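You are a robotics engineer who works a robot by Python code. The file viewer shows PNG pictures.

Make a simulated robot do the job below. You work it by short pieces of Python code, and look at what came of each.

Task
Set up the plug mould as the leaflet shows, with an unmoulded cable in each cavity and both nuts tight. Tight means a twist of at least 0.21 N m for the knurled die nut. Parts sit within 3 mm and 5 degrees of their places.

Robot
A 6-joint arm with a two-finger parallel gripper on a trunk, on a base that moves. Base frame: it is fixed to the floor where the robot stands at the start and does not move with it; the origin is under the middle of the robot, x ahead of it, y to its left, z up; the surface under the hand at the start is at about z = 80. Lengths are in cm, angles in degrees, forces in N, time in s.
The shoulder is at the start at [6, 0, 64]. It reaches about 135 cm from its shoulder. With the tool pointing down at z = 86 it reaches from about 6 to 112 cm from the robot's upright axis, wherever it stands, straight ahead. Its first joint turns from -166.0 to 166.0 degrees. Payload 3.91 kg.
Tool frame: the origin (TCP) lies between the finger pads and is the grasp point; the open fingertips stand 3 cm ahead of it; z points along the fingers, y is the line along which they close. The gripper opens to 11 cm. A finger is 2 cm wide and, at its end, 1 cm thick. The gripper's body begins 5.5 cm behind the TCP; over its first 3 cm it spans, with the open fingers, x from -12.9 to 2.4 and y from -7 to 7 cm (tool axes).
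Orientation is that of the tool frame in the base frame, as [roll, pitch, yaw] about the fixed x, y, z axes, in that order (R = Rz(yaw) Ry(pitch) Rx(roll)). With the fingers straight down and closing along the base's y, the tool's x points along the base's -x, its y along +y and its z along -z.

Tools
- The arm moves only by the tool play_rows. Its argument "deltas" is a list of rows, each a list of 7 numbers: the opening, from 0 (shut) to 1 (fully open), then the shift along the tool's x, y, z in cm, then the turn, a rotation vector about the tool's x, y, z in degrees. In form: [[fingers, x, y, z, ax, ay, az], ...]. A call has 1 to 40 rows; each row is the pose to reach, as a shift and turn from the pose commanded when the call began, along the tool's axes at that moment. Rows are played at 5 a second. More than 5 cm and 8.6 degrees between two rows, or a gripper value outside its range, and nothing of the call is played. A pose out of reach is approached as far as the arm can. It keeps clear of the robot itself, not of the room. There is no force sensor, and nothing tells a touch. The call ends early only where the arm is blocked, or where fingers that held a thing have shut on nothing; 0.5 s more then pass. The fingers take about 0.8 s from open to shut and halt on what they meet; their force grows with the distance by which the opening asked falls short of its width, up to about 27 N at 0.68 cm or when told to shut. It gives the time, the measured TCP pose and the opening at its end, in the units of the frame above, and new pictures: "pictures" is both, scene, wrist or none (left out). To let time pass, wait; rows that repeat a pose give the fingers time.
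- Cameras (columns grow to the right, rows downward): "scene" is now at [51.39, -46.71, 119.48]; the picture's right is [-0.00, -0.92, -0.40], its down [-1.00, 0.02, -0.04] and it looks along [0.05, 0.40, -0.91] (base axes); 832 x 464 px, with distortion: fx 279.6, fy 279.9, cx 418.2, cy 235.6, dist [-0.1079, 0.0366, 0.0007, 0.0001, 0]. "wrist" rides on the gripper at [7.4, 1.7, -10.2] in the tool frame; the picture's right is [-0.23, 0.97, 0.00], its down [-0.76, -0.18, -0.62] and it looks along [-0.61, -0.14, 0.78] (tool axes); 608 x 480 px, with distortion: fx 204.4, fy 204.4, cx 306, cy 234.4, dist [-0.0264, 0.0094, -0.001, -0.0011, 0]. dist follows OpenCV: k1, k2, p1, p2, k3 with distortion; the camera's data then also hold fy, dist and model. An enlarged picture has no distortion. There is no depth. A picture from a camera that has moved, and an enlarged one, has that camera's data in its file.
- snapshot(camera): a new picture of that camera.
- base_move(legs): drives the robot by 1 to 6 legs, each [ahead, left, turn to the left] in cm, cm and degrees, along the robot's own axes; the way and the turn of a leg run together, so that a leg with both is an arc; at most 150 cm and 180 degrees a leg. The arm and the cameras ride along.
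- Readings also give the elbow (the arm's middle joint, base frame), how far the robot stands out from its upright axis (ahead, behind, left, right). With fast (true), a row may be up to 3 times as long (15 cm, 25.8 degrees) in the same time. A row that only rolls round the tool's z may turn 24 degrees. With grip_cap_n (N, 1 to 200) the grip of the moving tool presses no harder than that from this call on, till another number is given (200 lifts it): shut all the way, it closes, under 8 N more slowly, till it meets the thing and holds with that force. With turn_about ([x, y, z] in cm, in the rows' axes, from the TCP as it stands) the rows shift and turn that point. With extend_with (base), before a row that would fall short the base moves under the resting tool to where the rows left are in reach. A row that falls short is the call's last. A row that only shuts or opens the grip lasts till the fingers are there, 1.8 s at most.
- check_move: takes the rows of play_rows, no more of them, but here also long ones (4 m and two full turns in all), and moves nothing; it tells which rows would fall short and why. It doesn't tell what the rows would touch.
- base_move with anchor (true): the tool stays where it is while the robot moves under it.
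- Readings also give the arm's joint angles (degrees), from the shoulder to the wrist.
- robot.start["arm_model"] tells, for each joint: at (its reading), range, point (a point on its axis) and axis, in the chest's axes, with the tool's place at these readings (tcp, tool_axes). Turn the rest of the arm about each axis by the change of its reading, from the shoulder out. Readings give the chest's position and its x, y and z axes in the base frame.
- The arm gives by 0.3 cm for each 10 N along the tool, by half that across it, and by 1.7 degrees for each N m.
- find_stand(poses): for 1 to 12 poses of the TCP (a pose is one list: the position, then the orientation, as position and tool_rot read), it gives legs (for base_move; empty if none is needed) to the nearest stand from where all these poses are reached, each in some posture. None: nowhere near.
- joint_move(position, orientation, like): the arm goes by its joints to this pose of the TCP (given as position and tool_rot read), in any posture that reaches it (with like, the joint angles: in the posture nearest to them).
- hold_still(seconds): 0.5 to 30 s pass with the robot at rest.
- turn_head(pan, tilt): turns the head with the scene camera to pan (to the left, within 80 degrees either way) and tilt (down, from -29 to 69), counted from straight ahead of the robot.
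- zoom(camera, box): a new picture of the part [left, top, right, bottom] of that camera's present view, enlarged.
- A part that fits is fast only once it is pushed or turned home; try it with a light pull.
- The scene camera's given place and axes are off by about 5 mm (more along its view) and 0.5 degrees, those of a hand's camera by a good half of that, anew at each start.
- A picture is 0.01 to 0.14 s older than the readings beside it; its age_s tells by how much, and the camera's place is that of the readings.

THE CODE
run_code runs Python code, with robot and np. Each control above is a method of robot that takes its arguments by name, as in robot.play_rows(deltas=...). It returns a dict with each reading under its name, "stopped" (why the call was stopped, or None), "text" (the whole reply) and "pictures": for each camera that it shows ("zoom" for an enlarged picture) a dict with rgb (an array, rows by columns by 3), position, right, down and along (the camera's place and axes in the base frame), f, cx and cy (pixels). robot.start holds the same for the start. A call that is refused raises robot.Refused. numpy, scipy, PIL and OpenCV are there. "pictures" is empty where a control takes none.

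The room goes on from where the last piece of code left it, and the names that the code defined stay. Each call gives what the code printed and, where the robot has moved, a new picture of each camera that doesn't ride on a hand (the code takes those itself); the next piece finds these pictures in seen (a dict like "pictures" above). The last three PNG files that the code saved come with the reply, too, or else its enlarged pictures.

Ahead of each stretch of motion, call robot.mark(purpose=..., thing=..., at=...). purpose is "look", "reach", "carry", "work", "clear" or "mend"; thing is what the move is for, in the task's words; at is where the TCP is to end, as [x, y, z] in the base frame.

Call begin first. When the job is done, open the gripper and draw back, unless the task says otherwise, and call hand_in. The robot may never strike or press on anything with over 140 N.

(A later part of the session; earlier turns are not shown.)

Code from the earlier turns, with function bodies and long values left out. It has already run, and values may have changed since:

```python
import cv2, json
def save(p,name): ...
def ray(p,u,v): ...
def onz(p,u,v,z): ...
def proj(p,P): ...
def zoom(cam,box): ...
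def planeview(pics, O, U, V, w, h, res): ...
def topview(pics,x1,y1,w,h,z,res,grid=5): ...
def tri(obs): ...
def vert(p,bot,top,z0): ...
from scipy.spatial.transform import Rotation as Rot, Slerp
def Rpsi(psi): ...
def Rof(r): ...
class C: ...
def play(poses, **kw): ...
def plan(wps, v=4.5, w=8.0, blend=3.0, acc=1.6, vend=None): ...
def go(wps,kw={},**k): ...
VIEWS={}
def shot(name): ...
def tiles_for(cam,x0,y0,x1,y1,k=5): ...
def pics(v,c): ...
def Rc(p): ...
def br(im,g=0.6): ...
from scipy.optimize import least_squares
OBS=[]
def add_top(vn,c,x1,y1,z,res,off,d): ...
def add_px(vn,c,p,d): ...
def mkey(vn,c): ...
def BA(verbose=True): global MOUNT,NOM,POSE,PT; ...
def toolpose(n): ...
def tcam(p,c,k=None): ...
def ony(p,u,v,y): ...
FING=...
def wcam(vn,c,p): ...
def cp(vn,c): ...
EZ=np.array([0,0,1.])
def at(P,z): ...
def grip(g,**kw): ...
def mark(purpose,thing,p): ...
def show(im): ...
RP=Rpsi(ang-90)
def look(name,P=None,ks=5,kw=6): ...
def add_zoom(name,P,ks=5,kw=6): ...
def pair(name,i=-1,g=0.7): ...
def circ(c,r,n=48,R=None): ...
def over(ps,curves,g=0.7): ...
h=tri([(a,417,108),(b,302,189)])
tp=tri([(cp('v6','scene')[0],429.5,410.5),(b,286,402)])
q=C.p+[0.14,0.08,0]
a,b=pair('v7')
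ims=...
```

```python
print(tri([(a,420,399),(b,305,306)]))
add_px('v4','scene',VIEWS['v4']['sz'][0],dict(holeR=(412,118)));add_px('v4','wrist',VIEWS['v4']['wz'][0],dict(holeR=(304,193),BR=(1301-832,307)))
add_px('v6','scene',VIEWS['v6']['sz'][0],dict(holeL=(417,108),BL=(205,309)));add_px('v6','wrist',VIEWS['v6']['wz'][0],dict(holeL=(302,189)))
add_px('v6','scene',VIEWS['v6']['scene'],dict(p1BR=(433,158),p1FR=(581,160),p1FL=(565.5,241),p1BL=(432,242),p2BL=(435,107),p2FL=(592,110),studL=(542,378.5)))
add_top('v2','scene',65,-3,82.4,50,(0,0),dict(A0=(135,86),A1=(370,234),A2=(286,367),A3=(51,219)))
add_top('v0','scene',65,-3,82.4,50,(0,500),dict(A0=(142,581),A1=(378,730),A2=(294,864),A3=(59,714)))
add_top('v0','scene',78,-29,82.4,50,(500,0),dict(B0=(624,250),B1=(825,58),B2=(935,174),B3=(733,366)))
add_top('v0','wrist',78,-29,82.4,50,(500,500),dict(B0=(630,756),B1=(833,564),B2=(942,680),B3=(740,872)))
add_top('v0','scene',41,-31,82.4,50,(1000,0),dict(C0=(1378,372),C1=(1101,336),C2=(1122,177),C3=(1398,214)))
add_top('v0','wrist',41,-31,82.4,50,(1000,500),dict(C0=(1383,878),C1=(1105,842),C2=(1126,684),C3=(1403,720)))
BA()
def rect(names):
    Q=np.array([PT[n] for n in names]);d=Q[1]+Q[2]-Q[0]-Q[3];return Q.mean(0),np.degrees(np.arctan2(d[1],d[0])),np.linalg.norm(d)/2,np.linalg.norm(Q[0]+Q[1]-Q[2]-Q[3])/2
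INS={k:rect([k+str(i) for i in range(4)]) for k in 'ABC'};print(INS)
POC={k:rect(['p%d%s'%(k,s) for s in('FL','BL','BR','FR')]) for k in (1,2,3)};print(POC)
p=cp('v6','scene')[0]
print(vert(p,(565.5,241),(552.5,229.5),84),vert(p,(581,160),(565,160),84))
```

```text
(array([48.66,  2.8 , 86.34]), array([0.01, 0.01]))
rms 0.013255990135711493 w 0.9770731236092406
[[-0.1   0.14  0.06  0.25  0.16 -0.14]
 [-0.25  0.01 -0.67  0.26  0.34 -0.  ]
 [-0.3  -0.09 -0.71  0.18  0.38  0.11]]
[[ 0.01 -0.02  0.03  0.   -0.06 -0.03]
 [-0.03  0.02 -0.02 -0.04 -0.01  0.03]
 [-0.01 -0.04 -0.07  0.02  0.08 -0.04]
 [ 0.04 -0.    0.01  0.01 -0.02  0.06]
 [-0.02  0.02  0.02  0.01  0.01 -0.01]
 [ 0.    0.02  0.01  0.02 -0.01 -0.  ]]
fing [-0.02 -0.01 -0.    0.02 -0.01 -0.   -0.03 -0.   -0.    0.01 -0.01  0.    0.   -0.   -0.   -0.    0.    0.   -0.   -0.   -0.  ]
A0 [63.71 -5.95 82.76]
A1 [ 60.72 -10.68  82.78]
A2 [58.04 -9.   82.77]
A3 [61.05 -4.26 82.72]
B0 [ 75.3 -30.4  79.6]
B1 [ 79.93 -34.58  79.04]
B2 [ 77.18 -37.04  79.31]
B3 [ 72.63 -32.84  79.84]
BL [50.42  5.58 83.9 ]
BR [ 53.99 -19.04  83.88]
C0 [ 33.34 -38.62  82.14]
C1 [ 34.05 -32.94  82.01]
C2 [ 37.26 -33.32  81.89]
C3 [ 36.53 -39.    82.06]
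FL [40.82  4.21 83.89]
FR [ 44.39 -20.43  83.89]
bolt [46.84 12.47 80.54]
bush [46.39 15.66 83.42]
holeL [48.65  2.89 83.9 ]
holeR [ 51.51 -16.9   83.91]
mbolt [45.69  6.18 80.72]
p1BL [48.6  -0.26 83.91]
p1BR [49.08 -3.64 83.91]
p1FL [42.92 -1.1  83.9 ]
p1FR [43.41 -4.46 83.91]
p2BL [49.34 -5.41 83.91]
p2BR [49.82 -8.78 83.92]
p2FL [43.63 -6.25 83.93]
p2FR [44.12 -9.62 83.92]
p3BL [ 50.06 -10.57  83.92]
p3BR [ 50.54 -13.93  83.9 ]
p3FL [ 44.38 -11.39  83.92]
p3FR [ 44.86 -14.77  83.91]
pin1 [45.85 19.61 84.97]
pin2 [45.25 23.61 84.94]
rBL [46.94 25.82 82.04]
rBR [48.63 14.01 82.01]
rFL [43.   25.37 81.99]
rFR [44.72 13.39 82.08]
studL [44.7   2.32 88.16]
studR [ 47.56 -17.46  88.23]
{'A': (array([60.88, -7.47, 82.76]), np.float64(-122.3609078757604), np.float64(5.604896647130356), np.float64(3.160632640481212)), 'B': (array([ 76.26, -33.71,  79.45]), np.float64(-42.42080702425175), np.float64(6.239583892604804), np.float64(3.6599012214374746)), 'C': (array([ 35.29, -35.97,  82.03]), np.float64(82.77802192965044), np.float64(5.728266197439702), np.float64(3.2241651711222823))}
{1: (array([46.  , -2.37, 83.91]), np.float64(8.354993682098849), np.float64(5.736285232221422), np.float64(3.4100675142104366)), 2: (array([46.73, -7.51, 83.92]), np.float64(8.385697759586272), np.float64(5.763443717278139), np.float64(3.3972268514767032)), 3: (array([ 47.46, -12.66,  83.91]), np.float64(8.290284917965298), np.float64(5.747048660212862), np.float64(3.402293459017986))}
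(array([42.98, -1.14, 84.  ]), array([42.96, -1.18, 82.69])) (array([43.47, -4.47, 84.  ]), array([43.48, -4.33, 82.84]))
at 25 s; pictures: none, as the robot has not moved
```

```python
keep=[o for o in OBS if not(len(o[2])==2 and o[2][0] in 'ABC' and o[2][1].isdigit())]
OBS[:]=[o for o in keep if o[0] not in('v4','v6')];BA(False)
OBS[:]=keep
def add_topc(vn,c,x1,y1,z,res,off,d):
    p=cp(vn,c)[0]
    for n,(u,v) in d.items():
        P=np.array([x1-(v-off[1])/res,y1-(u-off[0])/res,z]);q=Rc(p).T@(P-p['position']);OBS.append((vn,c,n,q/np.linalg.norm(q)))
add_topc('v2','scene',65,-3,82.4,50,(0,0),dict(A0=(135,86),A1=(370,234),A2=(286,367),A3=(51,219)))
add_topc('v0','scene',65,-3,82.4,50,(0,500),dict(A0=(142,581),A1=(378,730),A2=(294,864),A3=(59,714)))
add_topc('v0','scene',41,-31,82.4,50,(1000,0),dict(C0=(1378,372),C1=(1101,336),C2=(1122,177),C3=(1398,214)))
add_topc('v0','wrist',41,-31,82.4,50,(1000,500),dict(C0=(1383,878),C1=(1105,842),C2=(1126,684),C3=(1403,720)))
pB=cp('v0','scene')[0]['position'];QB=[np.array([78-v/50,-29-(u-500)/50,82.4]) for u,v in [(624,250),(825,58),(935,174),(733,366)]]
QB=[pB+(q-pB)*(82.15-pB[2])/(82.4-pB[2]) for q in QB]
BA()
for i in range(4): PT['B%d'%i]=QB[i]
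INS={k:rect([k+str(i) for i in range(4)]) for k in 'ABC'};print(INS)
POC={k:rect(['p%d%s'%(k,s) for s in('FL','BL','BR','FR')]) for k in (1,2,3)};print(POC)
```

```text
rms 0.011956480621748193 w 0.9775110203873888
[[-0.12  0.11  0.08  0.15  0.23 -0.11]
 [-0.24 -0.05 -0.68  0.2   0.31  0.06]
 [-0.3  -0.09 -0.72  0.2   0.32  0.11]]
[[ 0.02 -0.02  0.02 -0.01 -0.   -0.02]
 [-0.03  0.02 -0.02 -0.03 -0.    0.02]
 [-0.04 -0.04 -0.06 -0.01  0.02 -0.02]
 [ 0.05 -0.    0.01  0.01 -0.02  0.06]
 [-0.01  0.02  0.03  0.01  0.01 -0.01]
 [ 0.02  0.01  0.02  0.02 -0.01 -0.  ]]
fing [-0.02 -0.01  0.    0.02 -0.01 -0.   -0.03 -0.01 -0.    0.01 -0.01  0.    0.   -0.    0.    0.    0.    0.   -0.    0.   -0.  ]
A0 [63.45 -5.62 82.14]
A1 [ 60.46 -10.37  82.14]
A2 [57.77 -8.68 82.14]
A3 [60.78 -3.92 82.11]
BL [50.44  5.57 83.91]
BR [ 53.99 -19.05  83.9 ]
C0 [ 33.41 -38.54  81.99]
C1 [ 34.14 -32.95  82.  ]
C2 [ 37.33 -33.36  81.96]
C3 [ 36.6  -38.95  81.99]
FL [40.84  4.19 83.91]
FR [ 44.4  -20.43  83.91]
bolt [46.86 12.46 80.56]
bush [46.41 15.66 83.43]
holeL [48.67  2.88 83.91]
holeR [ 51.52 -16.92  83.92]
mbolt [45.71  6.18 80.74]
p1BL [48.61 -0.27 83.93]
p1BR [49.1  -3.65 83.93]
p1FL [42.94 -1.11 83.92]
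p1FR [43.42 -4.48 83.92]
p2BL [49.36 -5.42 83.93]
p2BR [49.83 -8.79 83.93]
p2FL [43.65 -6.26 83.95]
p2FR [44.14 -9.63 83.93]
p3BL [ 50.07 -10.58  83.93]
p3BR [ 50.55 -13.94  83.92]
p3FL [ 44.39 -11.4   83.93]
p3FR [ 44.87 -14.78  83.92]
pin1 [45.87 19.61 84.98]
pin2 [45.28 23.59 84.95]
rBL [46.96 25.81 82.05]
rBR [48.65 14.02 82.  ]
rFL [43.03 25.34 82.02]
rFR [44.74 13.38 82.09]
studL [44.72  2.31 88.18]
studR [ 47.57 -17.47  88.24]
{'A': (array([60.61, -7.15, 82.14]), np.float64(-122.30298425389054), np.float64(5.623087401004105), np.float64(3.173527236623386)), 'B': (array([ 73.91, -34.5 ,  82.15]), np.float64(-46.38298396892063), np.float64(5.603317483658622), np.float64(3.211447735825765)), 'C': (array([ 35.37, -35.95,  81.98]), np.float64(82.54154832432336), np.float64(5.641458846747256), np.float64(3.2164703128544003))}
{1: (array([46.02, -2.38, 83.92]), np.float64(8.348950567883154), np.float64(5.734181365469584), np.float64(3.4098323936469614)), 2: (array([46.74, -7.53, 83.93]), np.float64(8.369742614840888), np.float64(5.76109665747997), np.float64(3.396909947350045)), 3: (array([ 47.47, -12.68,  83.93]), np.float64(8.26978146621107), np.float64(5.74485898162237), np.float64(3.402887203099788))}
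at 25 s; pictures: none, as the robot has not moved
```

```python
ang=8.25;E1=np.array([np.cos(np.radians(ang)),np.sin(np.radians(ang)),0]);E2=np.array([-E1[1],E1[0],0])
mark('clear','second guide pin',at(C.p,93))
grip(2.4)
c,th=INS['A'][:2];RA=Rpsi(th+90)
mark('reach','cavity insert',at(c,84.25))
go([(at(C.p,94),RP,2.4),(at(c,92),RA,7.5),(at(c,86.3),RA,7.5)],blend=2.5)
def two(name,c,z,size=9,res=80,curves=[],g=0.7,th=None):
    # rectified views from both cameras, direction th up
    th=np.radians(th or 0);e1=np.array([np.cos(th),np.sin(th),0]);e2=np.array([-e1[1],e1[0],0]);O=at(c,z)+size/2*(e1+e2);ims=[]
    for cam in('scene','wrist'):
        im=br(planeview(cp(name,cam),O,-e2,-e1,size,size,res),g).copy()
        for i,cv in enumerate(curves):
            q=np.array(cv)-O;uv=np.c_[-q@e2,-q@e1]*res;cv2.polylines(im,[np.round(uv*16).astype(np.int32)],False,[(255,0,0),(0,255,255),(255,255,0),(255,0,255)][i%4],1,cv2.LINE_AA,4)
        ims.append(im)
    show(np.hstack(ims));n=int(size*res)
    return lambda u,v:O-e2*(u%n)/res-e1*v/res
def box(c,th,L,W):
    th=np.radians(th);e1=np.array([np.cos(th),np.sin(th),0]);e2=np.array([-e1[1],e1[0],0]);return np.array([np.array(c)+a*L/2*e1+b*W/2*e2 for a,b in[(-1,1),(1,1),(1,-1),(-1,-1),(-1,1)]])
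look('v8',c,2.5,4);f=two('v8',c,82.14,curves=[box(c,th,5.6,3.2)],th=th)
```

```text
t 25.8 pos [48.81, 2.98, 87.3] err [ 0.04  0.08 -0.05] rot err [-0.17 -0.23  0.19] gap 2.45 j6 85.9
t 28.9 pos [60.6, -6.99, 86.42] err [-0.01  0.16  0.12] rot err [-0.33 -0.15  0.  ] gap 7.58 j6 25.2
at 29 s; pictures: scene, s006.png
```

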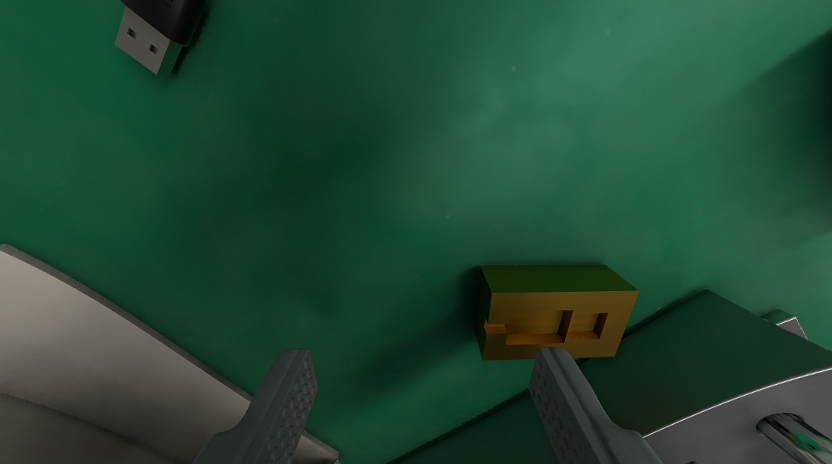

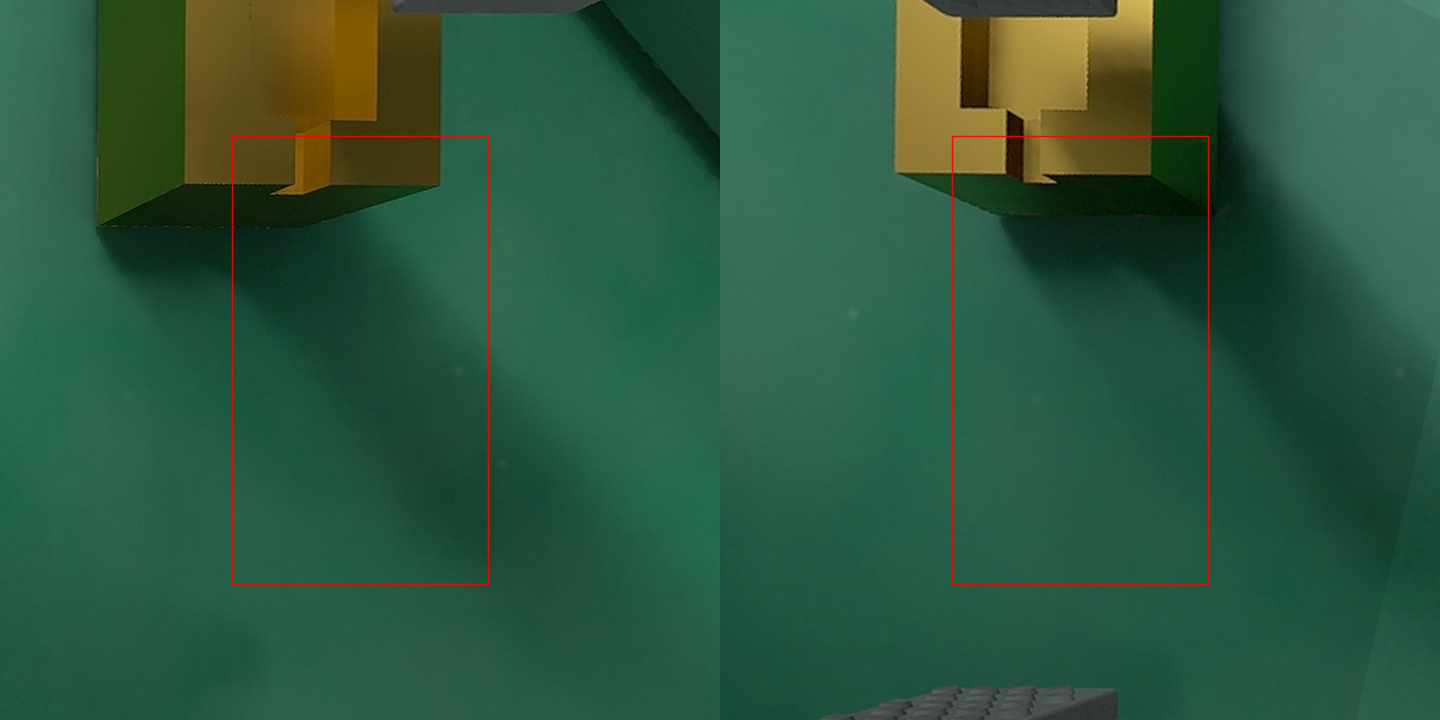

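```python
print(C.last['text'])
ims=[topview(cp(n,cam),70,8,32,30,82.14,16,grid=5) for n,cam in [('v2','scene'),('v4','scene'),('v6','scene'),('v7','scene'),('v8','scene'),('v8','wrist')]]
show(br(np.vstack([np.hstack(ims[i:i+3]) for i in (0,3)])))
show(VIEWS['v8']['wrist']['rgb'])
print(onz(cp('v8','scene')[0],707,290,79.92),PT['BR'])
```

```text
time_s: 28.9
position: [60.6, -6.99, 86.42]
tool_rot: [-179.8, 0.3, 147.7]
finger_gap: 7.58
joint angles: [7.2, -2.2, 0.0, 114.4, -0.4, 67.6, 25.2]
elbow: [7.99, -0.23, 123.51]
joints allow a turn about the tool's z of: [140.0, -190.0]
robot x, y, heading: [-0.05, 0.24, 0.0]
stands out: [72.1, 30.5, 30.5, 30.5]
chest position: [6.09, 0.04, 64.07]
chest axes: [[1.0, 0.0, -0.0028], [0.0, 1.0, 0.0002], [0.0028, -0.0002, 1.0]]
head pan, tilt: [0.1, 21.9]
[ 53.92 -18.94  79.92] [ 53.99 -19.05  83.9 ]
at 29 s; pictures: s007.png, s008.png
```

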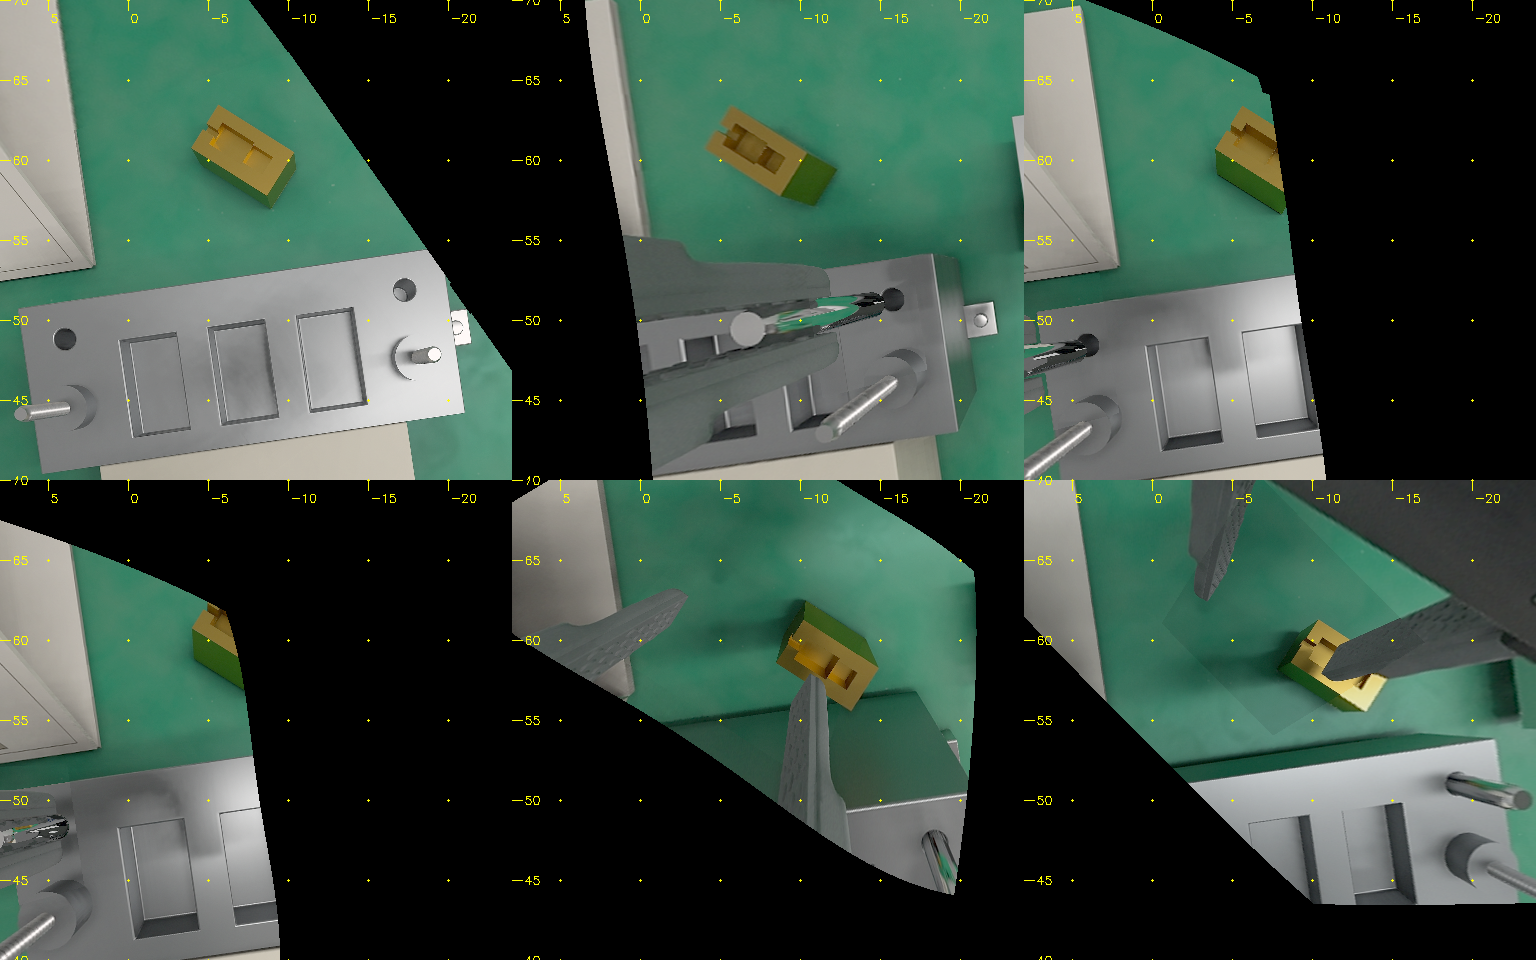

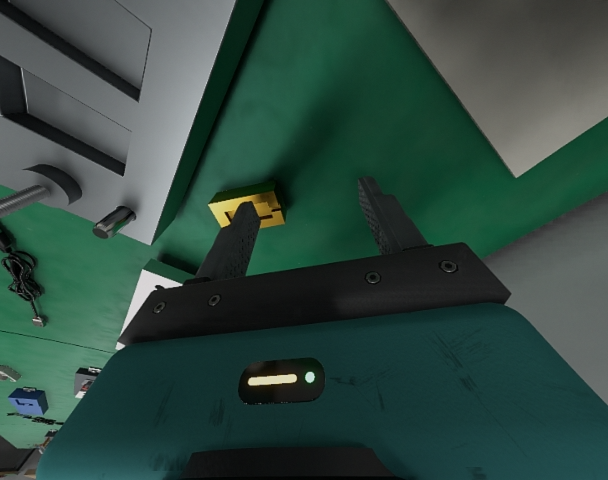

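```python
c=np.array([58.4,-11.8,82.14]);add_zoom('v8',c,3,5)
f=two('v8',c,82.14,curves=[box(c,th,5.6,3.2)],th=th)
g1=zoom('scene',[290,320,560,464]);g2=zoom('wrist',[230,140,390,266]);h=C.last['finger_gap']/2+0.1
over([tcam(g1,'scene'),tcam(g2,'wrist')],[[[-.98,s*h,2],[-.98,s*h,3],[.98,s*h,3],[.98,s*h,2]] for s in(1,-1)],0.5)
```

```text
at 29 s; pictures: s009.png, s010.png
```

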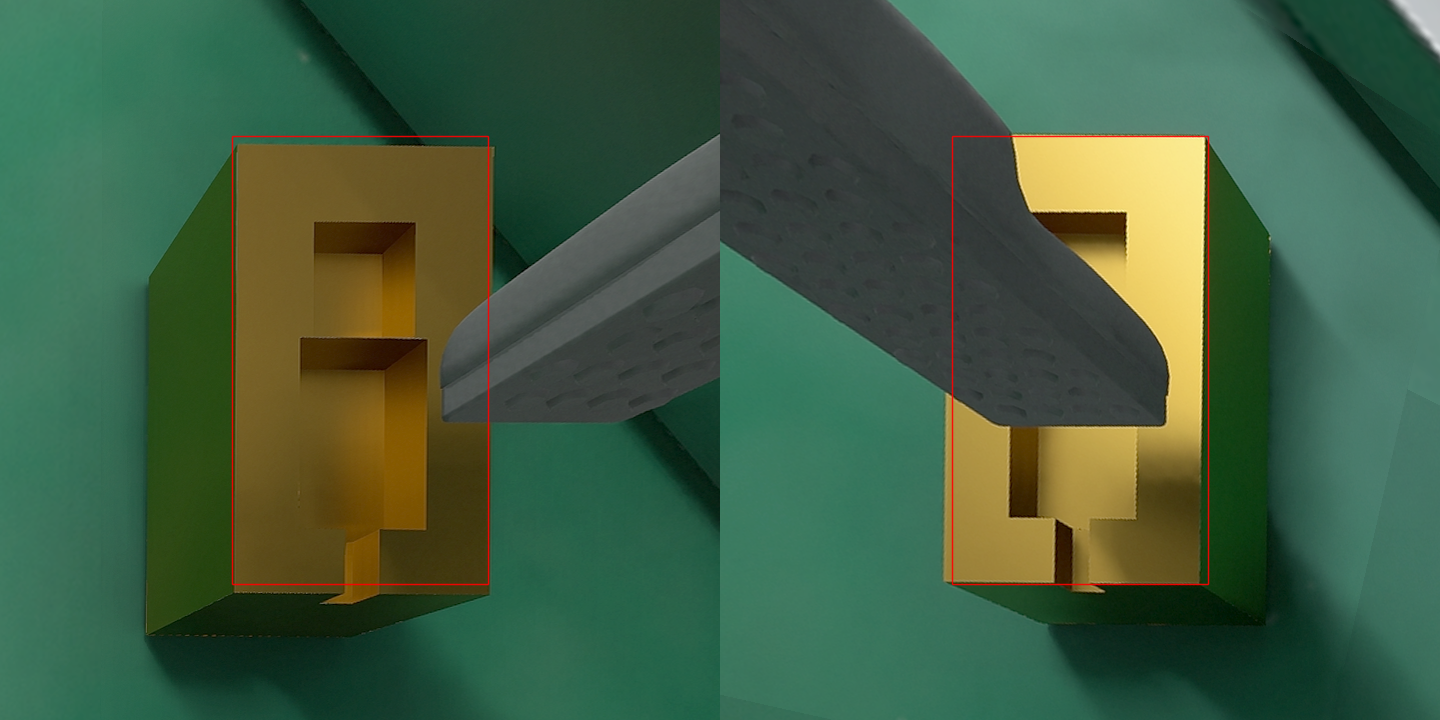

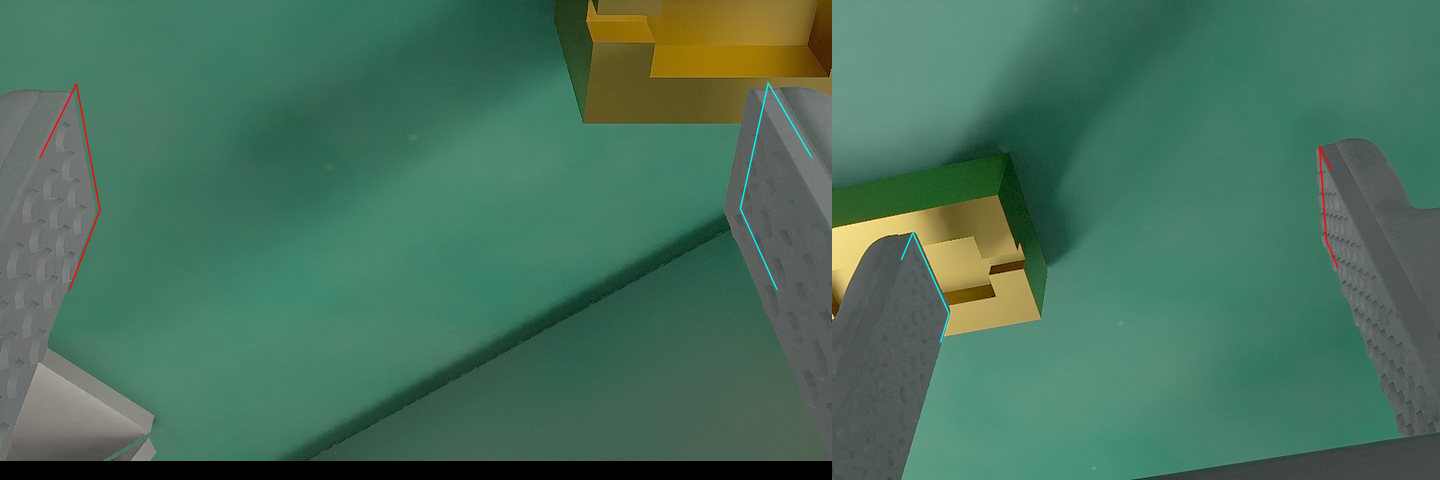

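```python
c=f(1076,359);th=-122.85;RA=Rpsi(th+90);print(c)
q=c+[0,-0.13,0]
mark('reach','cavity insert',at(q,84.2))
go([(at(q,86.4),RA,7.0),(at(q,84.2),RA,7.0)],blend=0.9,v=2,acc=0.8)
grip(0)
look('v9',c,3,5);f=two('v9',c,82.14,curves=[box(c,th,5.6,3.2)],th=th)
```

```text
[ 58.44 -11.84  82.14]
t 31.5 pos [58.46, -11.81, 84.31] err [0.02 0.16 0.11] rot err [-0.22  0.02  0.05] gap 7.05 j6 20.2
t 32.4 pos [58.46, -11.8, 84.31] err [0.02 0.17 0.11] rot err [-0.22  0.02  0.05] gap 5.64 j6 20.3
at 32 s; pictures: scene, s011.png
```

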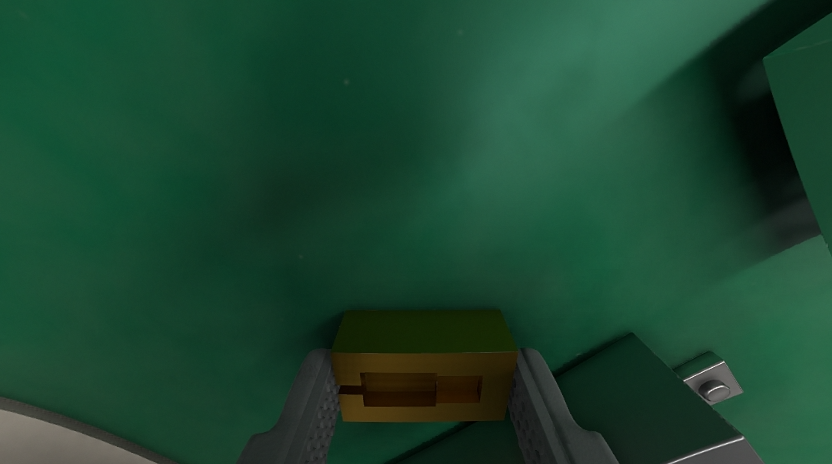

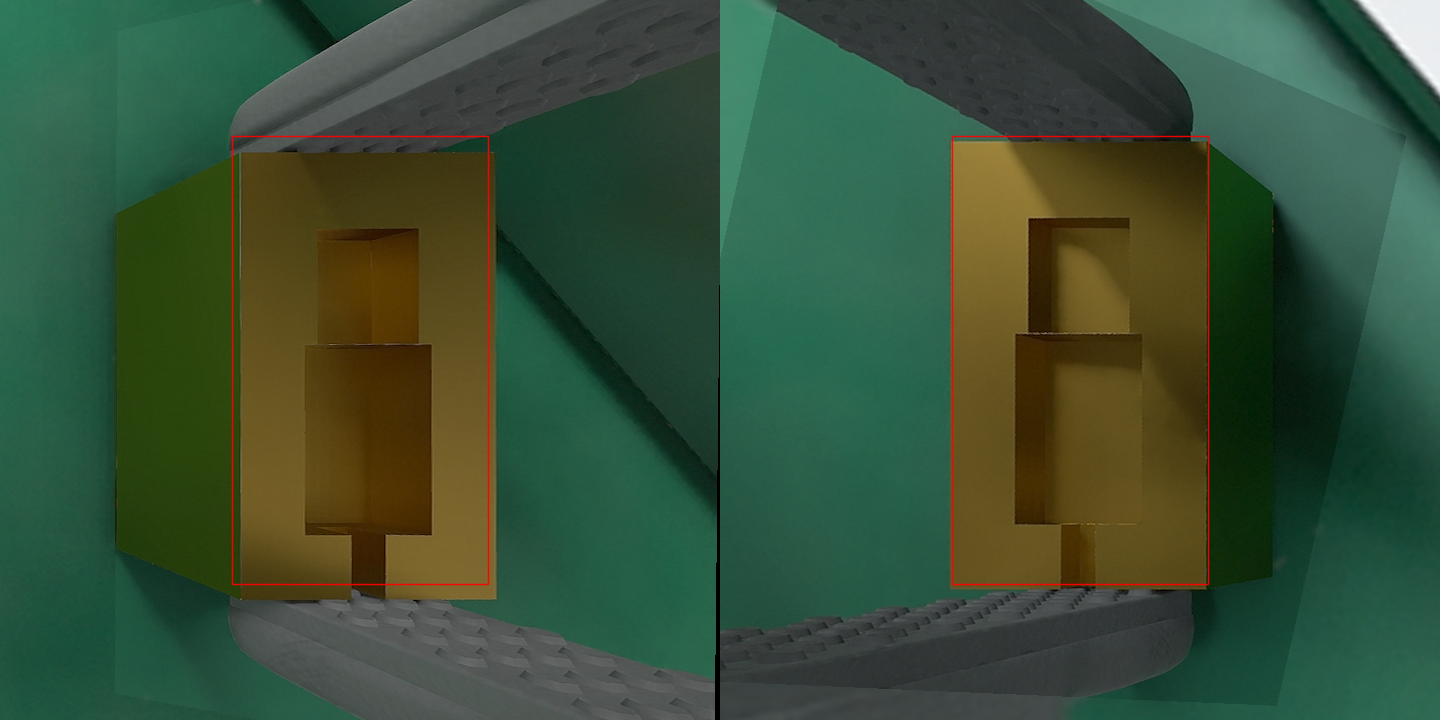

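```python
_mk=mkey
def mkey(vn,c): return 'w' if c=='wrist' else ('a' if vn in('v0','v1') else 'b')
HEAD={}
PIV=np.array([-11.2,0.3,-12.7])
def headmount(x):
    mt,mR=MOUNT['b'];Q=Rot.from_rotvec([x[0],x[1],0],degrees=True).as_matrix();return PIV+Q@(mt-PIV),Q@mR
def wcam(vn,c,p):
    t,R=POSE[vn] if vn in POSE else toolpose(vn);mt,mR=MOUNT[mkey(vn,c)]
    if c=='scene' and vn in HEAD: mt,mR=headmount(HEAD[vn])
    M=R@mR;q=dict(p);q.update(position=t+R@mt,right=M[:,0],down=M[:,1],along=M[:,2]);return q
def fithead(vn,pairs):
    # pairs: (point as located by the scene cam, true point)
    p=cp(vn,'scene')[0];qs=[Rc(p).T@(a-p['position']) for a,b in pairs];t,R=toolpose(vn)
    def res(x):
        mt,mR=headmount(x);r=[]
        for q,(a,b) in zip(qs,pairs):
            q=q/np.linalg.norm(q);d=mR.T@(R.T@(b-t)-mt);r+=list(d-q*(d@q))
        return r
    s=least_squares(res,[0,0]);HEAD[vn]=s.x;HEAD['cur']=s.x;print('head',s.x,np.abs(s.fun).max())
fithead('v9',[(f(241,153),f(951,141)),(f(495,153),f(1207,142)),(f(496,599),f(1206,589)),(f(241,599),f(950,588))])
_look=look
def look(name,*a,**k):
    HEAD[name]=HEAD['cur'];return _look(name,*a,**k)
t,R=toolpose('v9');inh=R.T@(f(1078.5,365)-t);print('in hand',inh)
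R1=Rpsi(ang+90);pc=POC[3][0]
q=at(pc-R1@inh,88.9)
mark('carry','cavity insert',at(q,87.0))
go([(at(C.p,92),Rpsi(-25),0),(at(q,92),R1,0),(q,R1,0)],blend=2.5)
look('v10',at(pc,85.3),3,5)
def inscheck(name,pc,inh):
    t,R=toolpose(name);c=t+R@inh;print('insert',c,'off',pc-c,'rot',Rot.from_matrix(R@C.R.T).as_rotvec(degrees=True))
    over([cp(name,'scene')[-1],cp(name,'wrist')[-1]],[box(pc,ang,5.75,3.4),box(c,ang,5.6,3.2),box(c-2.2*EZ,ang,5.6,3.2)]);return pc-c
d=inscheck('v10',pc,inh)
```

```text
head [ 0.5  -0.25] 0.0331985807837647
in hand [-0.04 -0.01  2.21]
t 37.4 pos [47.39, -12.53, 89.09] err [-0.08  0.19  0.19] rot err [ 0.1   0.01 -0.05] gap 5.64 j6 -115.3
insert [ 47.41 -12.53  86.93] off [ 0.06 -0.15 -3.01] rot [ 0.09 -0.01  0.01]
at 37 s; pictures: scene, s012.png
```

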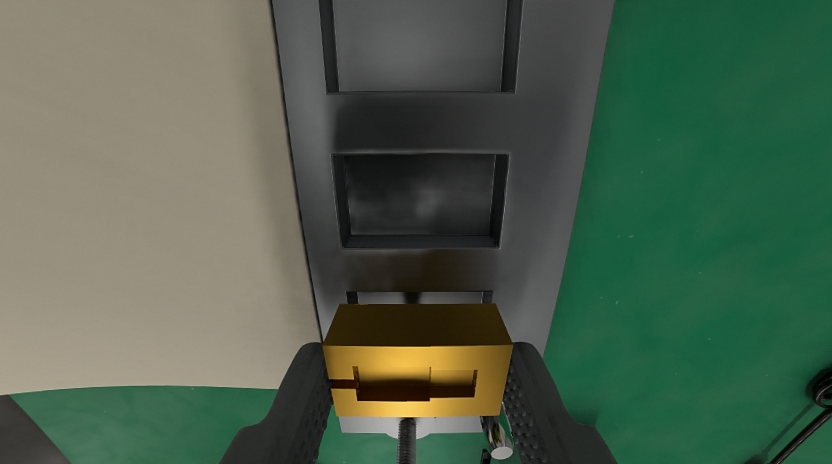

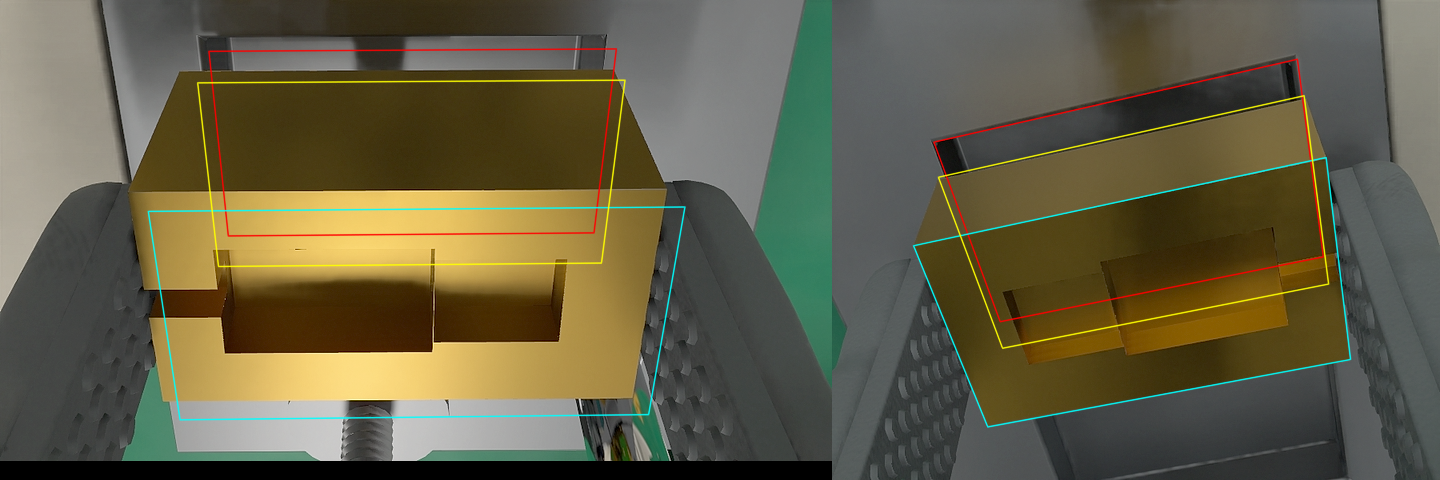

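```python
for n in ('v2','v3','v4','v6','v8','v9','v10'):
    v=VIEWS[n];p=v['scene'];R=Rof(v['r']);print(n,R.T@(p['position']-np.array(v['r']['position'])),np.round(R.T@p['along'],4).tolist(),v['r']['head pan, tilt'])
v=VIEWS['v10'];zz=zoom('scene',[280,80,560,260]);v['sz'].insert(0,zz);show(br(zz['rgb'],.6))
zw=zoom('wrist',[210,60,390,202]);v['wz'].insert(0,zw);show(br(zw['rgb'],.7))
```

```text
v2 [-7.35  0.07 -3.29] [0.3718, 0.0018, 0.9284] [0.1, 21.9]
v3 [-7.37  0.06 -3.39] [0.3736, 0.0038, 0.9276] [0.1, 21.9]
v4 [-7.34  0.03 -3.36] [0.372, 0.0035, 0.9282] [0.1, 21.9]
v6 [-7.32  0.09 -3.35] [0.372, 0.0038, 0.9283] [0.1, 21.9]
v8 [-7.37 -0.04 -3.3 ] [0.3745, 0.0006, 0.9273] [0.1, 21.9]
v9 [-7.33  0.02 -3.41] [0.3729, 0.0017, 0.9279] [0.1, 21.9]
v10 [-7.28  0.05 -3.42] [0.3726, 0.0011, 0.928] [0.1, 21.9]
at 37 s; pictures: s013.png, s014.png
```

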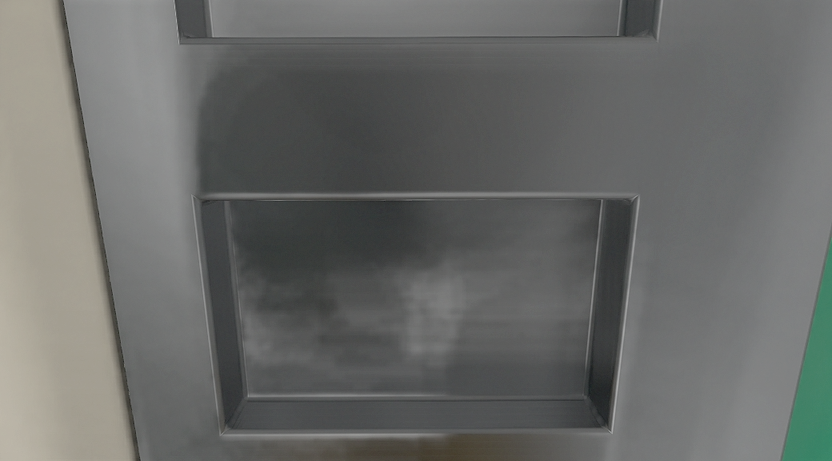

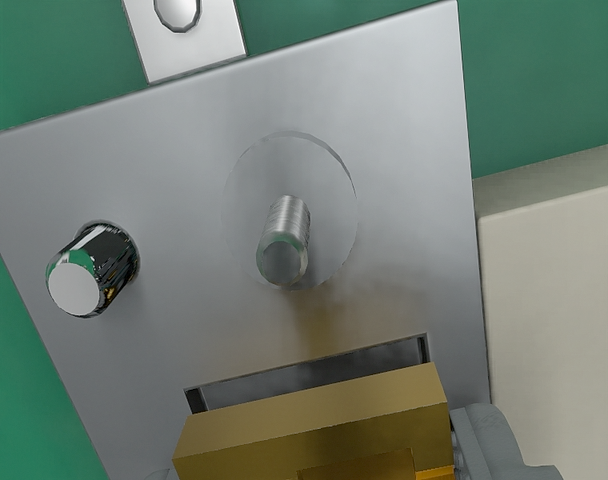

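```python
HEAD.clear();look=_look
def add_pts(vn,c,d):
    p=cp(vn,c)[0]
    for n,P in d.items(): q=Rc(p).T@(P-p['position']);OBS.append((vn,c,n,q/np.linalg.norm(q)))
add_pts('v9','scene',dict(i90=f(241,153),i91=f(495,153),i92=f(496,599),i93=f(241,599)));add_pts('v9','wrist',dict(i90=f(951,141),i91=f(1207,142),i92=f(1206,589),i93=f(950,588)))
_show=show;show=lambda im:None
f8=two('v8',np.array([58.4,-11.8,82.14]),82.14,th=-122.303);show=_show
add_pts('v8','scene',dict(i80=f8(233,593),i81=f8(489,595),i82=f8(494,147)));add_pts('v8','wrist',dict(i80=f8(945,581),i81=f8(1200,583),i82=f8(1205,136)))
add_px('v8','wrist',VIEWS['v8']['wrist'],dict(BR=(150.5,245)))
v=VIEWS['v10']
add_px('v10','scene',v['sz'][-1],dict(iFL=(130,192),iBL=(667,189),iBR=(633,398),iFR=(161,401),p3FL=(198,36),p3BL=(607,34)))
add_px('v10','wrist',v['wz'][-1],dict(iBR=(82,245),iFR=(494,158),iFL=(518,359),iBL=(156,427),p3BR=(100,139),p3FR=(466,55)))
add_px('v10','scene',zz,dict(p2FL=(196,196),p2BL=(637,196),p2BR=(612,432),p2FR=(222,433),p1FR=(179,42),p1BR=(658,39)))
add_px('v10','wrist',zw,dict(FR=(456,1),studR=(282,263)))
def rv(x): return Rot.from_rotvec(x,degrees=True).as_matrix()
def campose(x,k,t,R):
    i='wab'.index(k);mt=NOM[k][0]+NOM[k][1]@x[6*i:6*i+3];mR=NOM[k][1]@rv(x[6*i+3:6*i+6]);c,M=t+R@mt,R@mR
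    if k!='w': c=c+x[18:21];M=rv(x[21:24])@M
    return c,M
def BA(verbose=True):
    global CAL,NOM,POSE
    vs=[n for n in VIEWS if any(o[0]==n for o in OBS)];NOM={}
    for k in 'wab':
        L=[(Rof(v['r']),np.array(v['r']['position']),v[c]) for n,v in VIEWS.items() for c in('scene','wrist') if mkey(n,c)==k]
        NOM[k]=(np.mean([R.T@(p['position']-t) for R,t,p in L],0),Rot.from_matrix([R.T@Rc(p) for R,t,p in L]).mean().as_matrix())
    P0={n:toolpose(n) for n in vs};names=sorted({o[2] for o in OBS});X0=[]
    for n in names:
        A=np.zeros((3,3));b=np.zeros(3)
        for vn,c,nn,q in OBS:
            if nn==n: p=VIEWS[vn][c];d=Rc(p)@q;M=np.eye(3)-np.outer(d,d);A+=M;b+=M@p['position']
        X0.append(np.linalg.solve(A,b))
    flat=[i for i,n in enumerate(names) if n in('BL','BR','FL','FR','holeL','holeR') or (n[0]=='p' and n[1] in '123')]
    G={}
    for vn,c,n,q in OBS: G.setdefault((vn,c),[]).append((names.index(n),q))
    G={k:(np.array([a for a,b in v]),np.array([b for a,b in v])) for k,v in G.items()};o=26
    def unpack(x): return {n:(P0[n][0]+x[o+6*i:o+6*i+3],rv(x[o+6*i+3:o+6*i+6])@P0[n][1]) for i,n in enumerate(vs)},x[o+6*len(vs):].reshape(-1,3)
    def res(x):
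        T,X=unpack(x);r=[]
        for (vn,c),(ii,q) in G.items():
            cc,M=campose(x,mkey(vn,c),*T[vn]);d=(X[ii]-cc)@M;r+=list(((d-q*(d*q).sum(1)[:,None])/0.018).ravel())
        for c,q,(s,y) in FING:
            t,R=T['v3'];cc,M=campose(x,mkey('v3',c),t,R);d=M.T@(t+R@np.array([s*x[24],np.sign(y)*x[25],3.0])-cc);r+=list((d-q*(d@q))/0.025)
        r+=list(x[0:3]/0.25)+list(x[3:6]/0.3)+list(x[6:9]/0.5)+list(x[9:12]/0.5)+list((x[12:15]-x[6:9])/0.07)+list((x[15:18]-x[9:12])/0.1)+list(x[18:24]/0.5)
        for i in range(len(vs)): r+=list(x[o+6*i:o+3+6*i]/0.04)+list(x[o+3+6*i:o+6+6*i]/0.07)
        z=X[flat,2];r+=list((z-z.mean())/0.02);return np.array(r)
    s=least_squares(res,np.r_[np.zeros(24),1,1.88,np.zeros(6*len(vs)),np.ravel(X0)],loss='soft_l1',f_scale=2)
    CAL=s.x[:26];POSE,X=unpack(s.x);PT.update(zip(names,X))
    if verbose:
        print('rms',np.sqrt(np.mean(s.fun[:3*len(OBS)]**2))*0.018,s.x[24:26]);print(s.x[:24].reshape(4,6));print(s.x[o:o+6*len(vs)].reshape(-1,6))
        for n in ('BL','BR','FL','FR','holeL','holeR','studL','studR','bush','A0','C0'): print(n,PT[n])
def wcam(vn,c,p):
    cc,M=campose(CAL,mkey(vn,c),*(POSE[vn] if vn in POSE else toolpose(vn)));q=dict(p);q.update(position=cc,right=M[:,0],down=M[:,1],along=M[:,2]);return q
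BA()
POC={k:rect(['p%d%s'%(k,s) for s in('FL','BL','BR','FR')]) for k in (1,2,3)};print(POC);ci=rect(['iFL','iBL','iBR','iFR']);print(ci)
```

```text
rms 0.009988175185101734 [0.98 1.87]
[[-0.09  0.09  0.07  0.07  0.15 -0.2 ]
 [-0.15 -0.   -0.76  0.09  0.3   0.14]
 [-0.15 -0.03 -0.76  0.12  0.3   0.14]
 [ 0.18 -0.07 -0.06  0.03  0.08  0.04]]
[[ 0.03  0.01  0.03 -0.01 -0.04 -0.01]
 [-0.02  0.01 -0.03 -0.01 -0.01  0.01]
 [-0.02  0.   -0.07 -0.01 -0.01  0.01]
 [ 0.04  0.01  0.03  0.02 -0.01  0.08]
 [-0.01 -0.01  0.02 -0.    0.01 -0.01]
 [ 0.01  0.01  0.    0.02 -0.01 -0.  ]
 [-0.01 -0.01  0.01 -0.01  0.01 -0.01]
 [ 0.   -0.   -0.    0.    0.    0.  ]
 [-0.02 -0.02 -0.02 -0.03 -0.02 -0.04]]
BL [50.44  5.56 83.88]
BR [ 54.01 -19.1   83.85]
FL [40.82  4.17 83.89]
FR [ 44.41 -20.48  83.87]
holeL [48.67  2.87 83.87]
holeR [ 51.53 -16.96  83.89]
studL [44.72  2.29 88.17]
studR [ 47.59 -17.52  88.22]
bush [46.4  15.66 83.43]
A0 [63.48 -5.64 82.06]
C0 [ 33.44 -38.64  82.08]
{1: (array([46.01, -2.41, 83.89]), np.float64(8.372092733193705), np.float64(5.74924042260452), np.float64(3.4186029277170404)), 2: (array([46.75, -7.56, 83.9 ]), np.float64(8.360901709223043), np.float64(5.771657744361885), np.float64(3.3973768403405895)), 3: (array([ 47.47, -12.72,  83.89]), np.float64(8.320022951446056), np.float64(5.756989067549049), np.float64(3.4101534894789314))}
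(array([ 47.38, -12.54,  86.92]), np.float64(8.382515526332273), np.float64(5.598806241567005), np.float64(3.1946616370030134))
at 37 s; pictures: none, as the robot has not moved
```

```python
q=C.p+[0.09,-0.18,0]
mark('work','cavity insert',at(q,86.65))
go([(at(q,88.5),R1,0),(at(q,86.65),R1,0)],v=0.7,acc=0.25)
pc=POC[3][0];look('v11',at(pc,84.9),3,5);f=two('v11',pc,84.89,curves=[box(pc,ang,5.6,3.2)],th=ang)
```

```text
t 39.0 pos [47.4, -12.77, 87.05] err [-0.16  0.13  0.4 ] rot err [ 0.04 -0.3   0.05] gap 5.64 j6 -115.7
at 39 s; pictures: scene, s015.png
```

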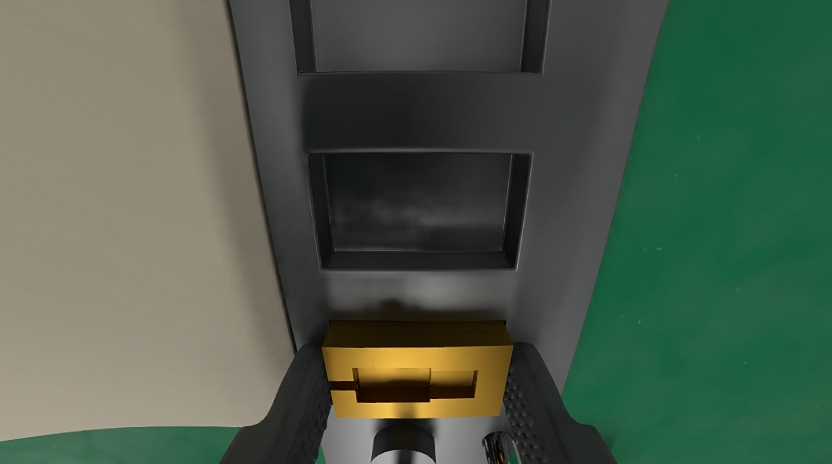

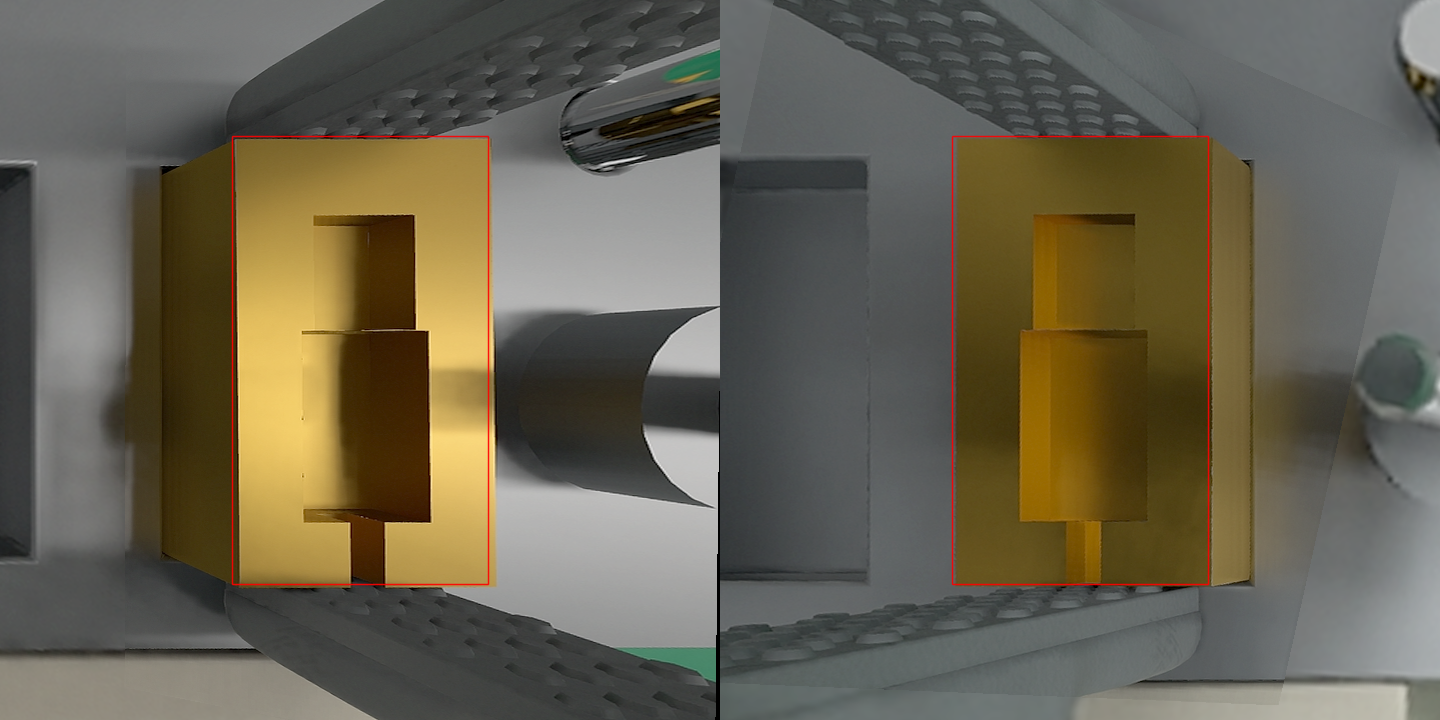

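```python
ang=8.3;E1=np.array([np.cos(np.radians(ang)),np.sin(np.radians(ang)),0]);E2=np.array([-E1[1],E1[0],0]);RP=Rpsi(ang-90)
INS['C']=rect(['C%d'%i for i in range(4)]);c,th=INS['C'][:2];RA=Rpsi(th-90);BIAS=np.array([-0.06,0.15,0.1])
mark('clear','cavity insert',at(C.p,93))
grip(7.0)
mark('reach','second cavity insert',at(c,84.3))
go([(at(C.p,93.5),R1,7.2),(at(c-BIAS,92),RA,7.2),(at(c-BIAS,86.3),RA,7.2)],blend=3)
look('v12',c,3,5);f=two('v12',c,82.08,curves=[box(c,th,5.6,3.2)],th=th);print(toolpose('v12')[0],c)
```

```text
t 39.6 pos [47.62, -12.8, 87.07] err [0.06 0.1  0.42] rot err [ 0.01 -0.1  -0.05] gap 6.79 j6 -115.4
t 43.9 pos [35.29, -36.2, 86.4] err [-0.17 -0.    0.1 ] rot err [ 0.1  -0.01 -0.09] gap 7.16 j6 -43.7
[ 35.3  -36.18  86.42] [ 35.4  -36.05  82.07]
at 44 s; pictures: scene, s016.png
```

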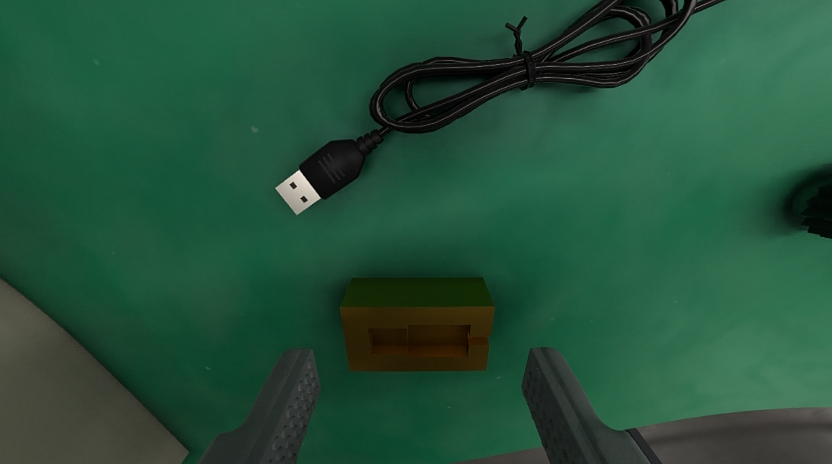

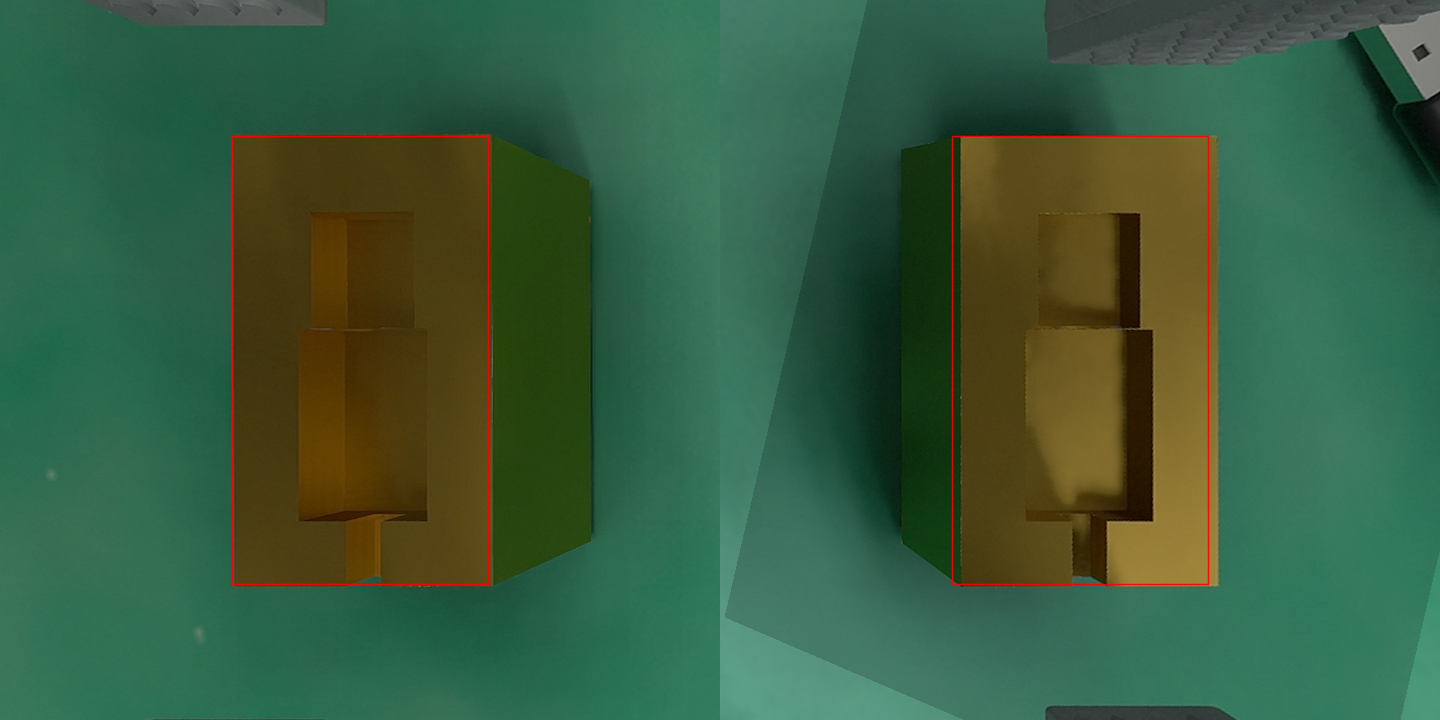

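```python
VIEWS['v12']['sz']=tiles_for('scene',260,0,740,230,3)+VIEWS['v12']['sz']
q=C.p+[0.15,0.12,0]
mark('reach','second cavity insert',at(q,84.25))
go([(at(q,84.25),RA,7.0)],v=1.5,acc=0.6);grip(0)
pc=POC[1][0];q=at(pc-BIAS,88.9)
mark('carry','second cavity insert',at(q,87.0))
go([(at(C.p,94),Rpsi(-15),0),(at(q,94),RP,0),(q,RP,0)],blend=3)
def tri2(name,f,s,w):
    A=np.zeros((3,3));b=np.zeros(3)
    for cam,uv in(('scene',s),('wrist',w)):
        c=cp(name,cam)[0]['position'];d=f(*uv)-c;d/=np.linalg.norm(d);M=np.eye(3)-np.outer(d,d);A+=M;b+=M@c
    return np.linalg.solve(A,b)
look('v13',at(pc,85.3),3,5);inh=np.array([0,0,2.22]);d=inscheck('v13',pc,inh)
```

```text
t 45.1 pos [35.52, -36.07, 84.43] err [-0.09  0.01  0.18] rot err [ 0.11  0.09 -0.09] gap 7.16 j6 -43.4
t 46.1 pos [35.52, -36.08, 84.43] err [-0.09 -0.    0.18] rot err [ 0.01  0.1  -0.09] gap 5.58 j6 -43.3
t 49.6 pos [46.02, -2.41, 89.26] err [-0.05  0.15  0.36] rot err [-0.03  0.2   0.2 ] gap 5.58 j6 78.2
insert [46.01 -2.34 86.94] off [ 0.   -0.07 -3.04] rot [0.04 0.19 0.14]
at 50 s; pictures: scene, s017.png
```

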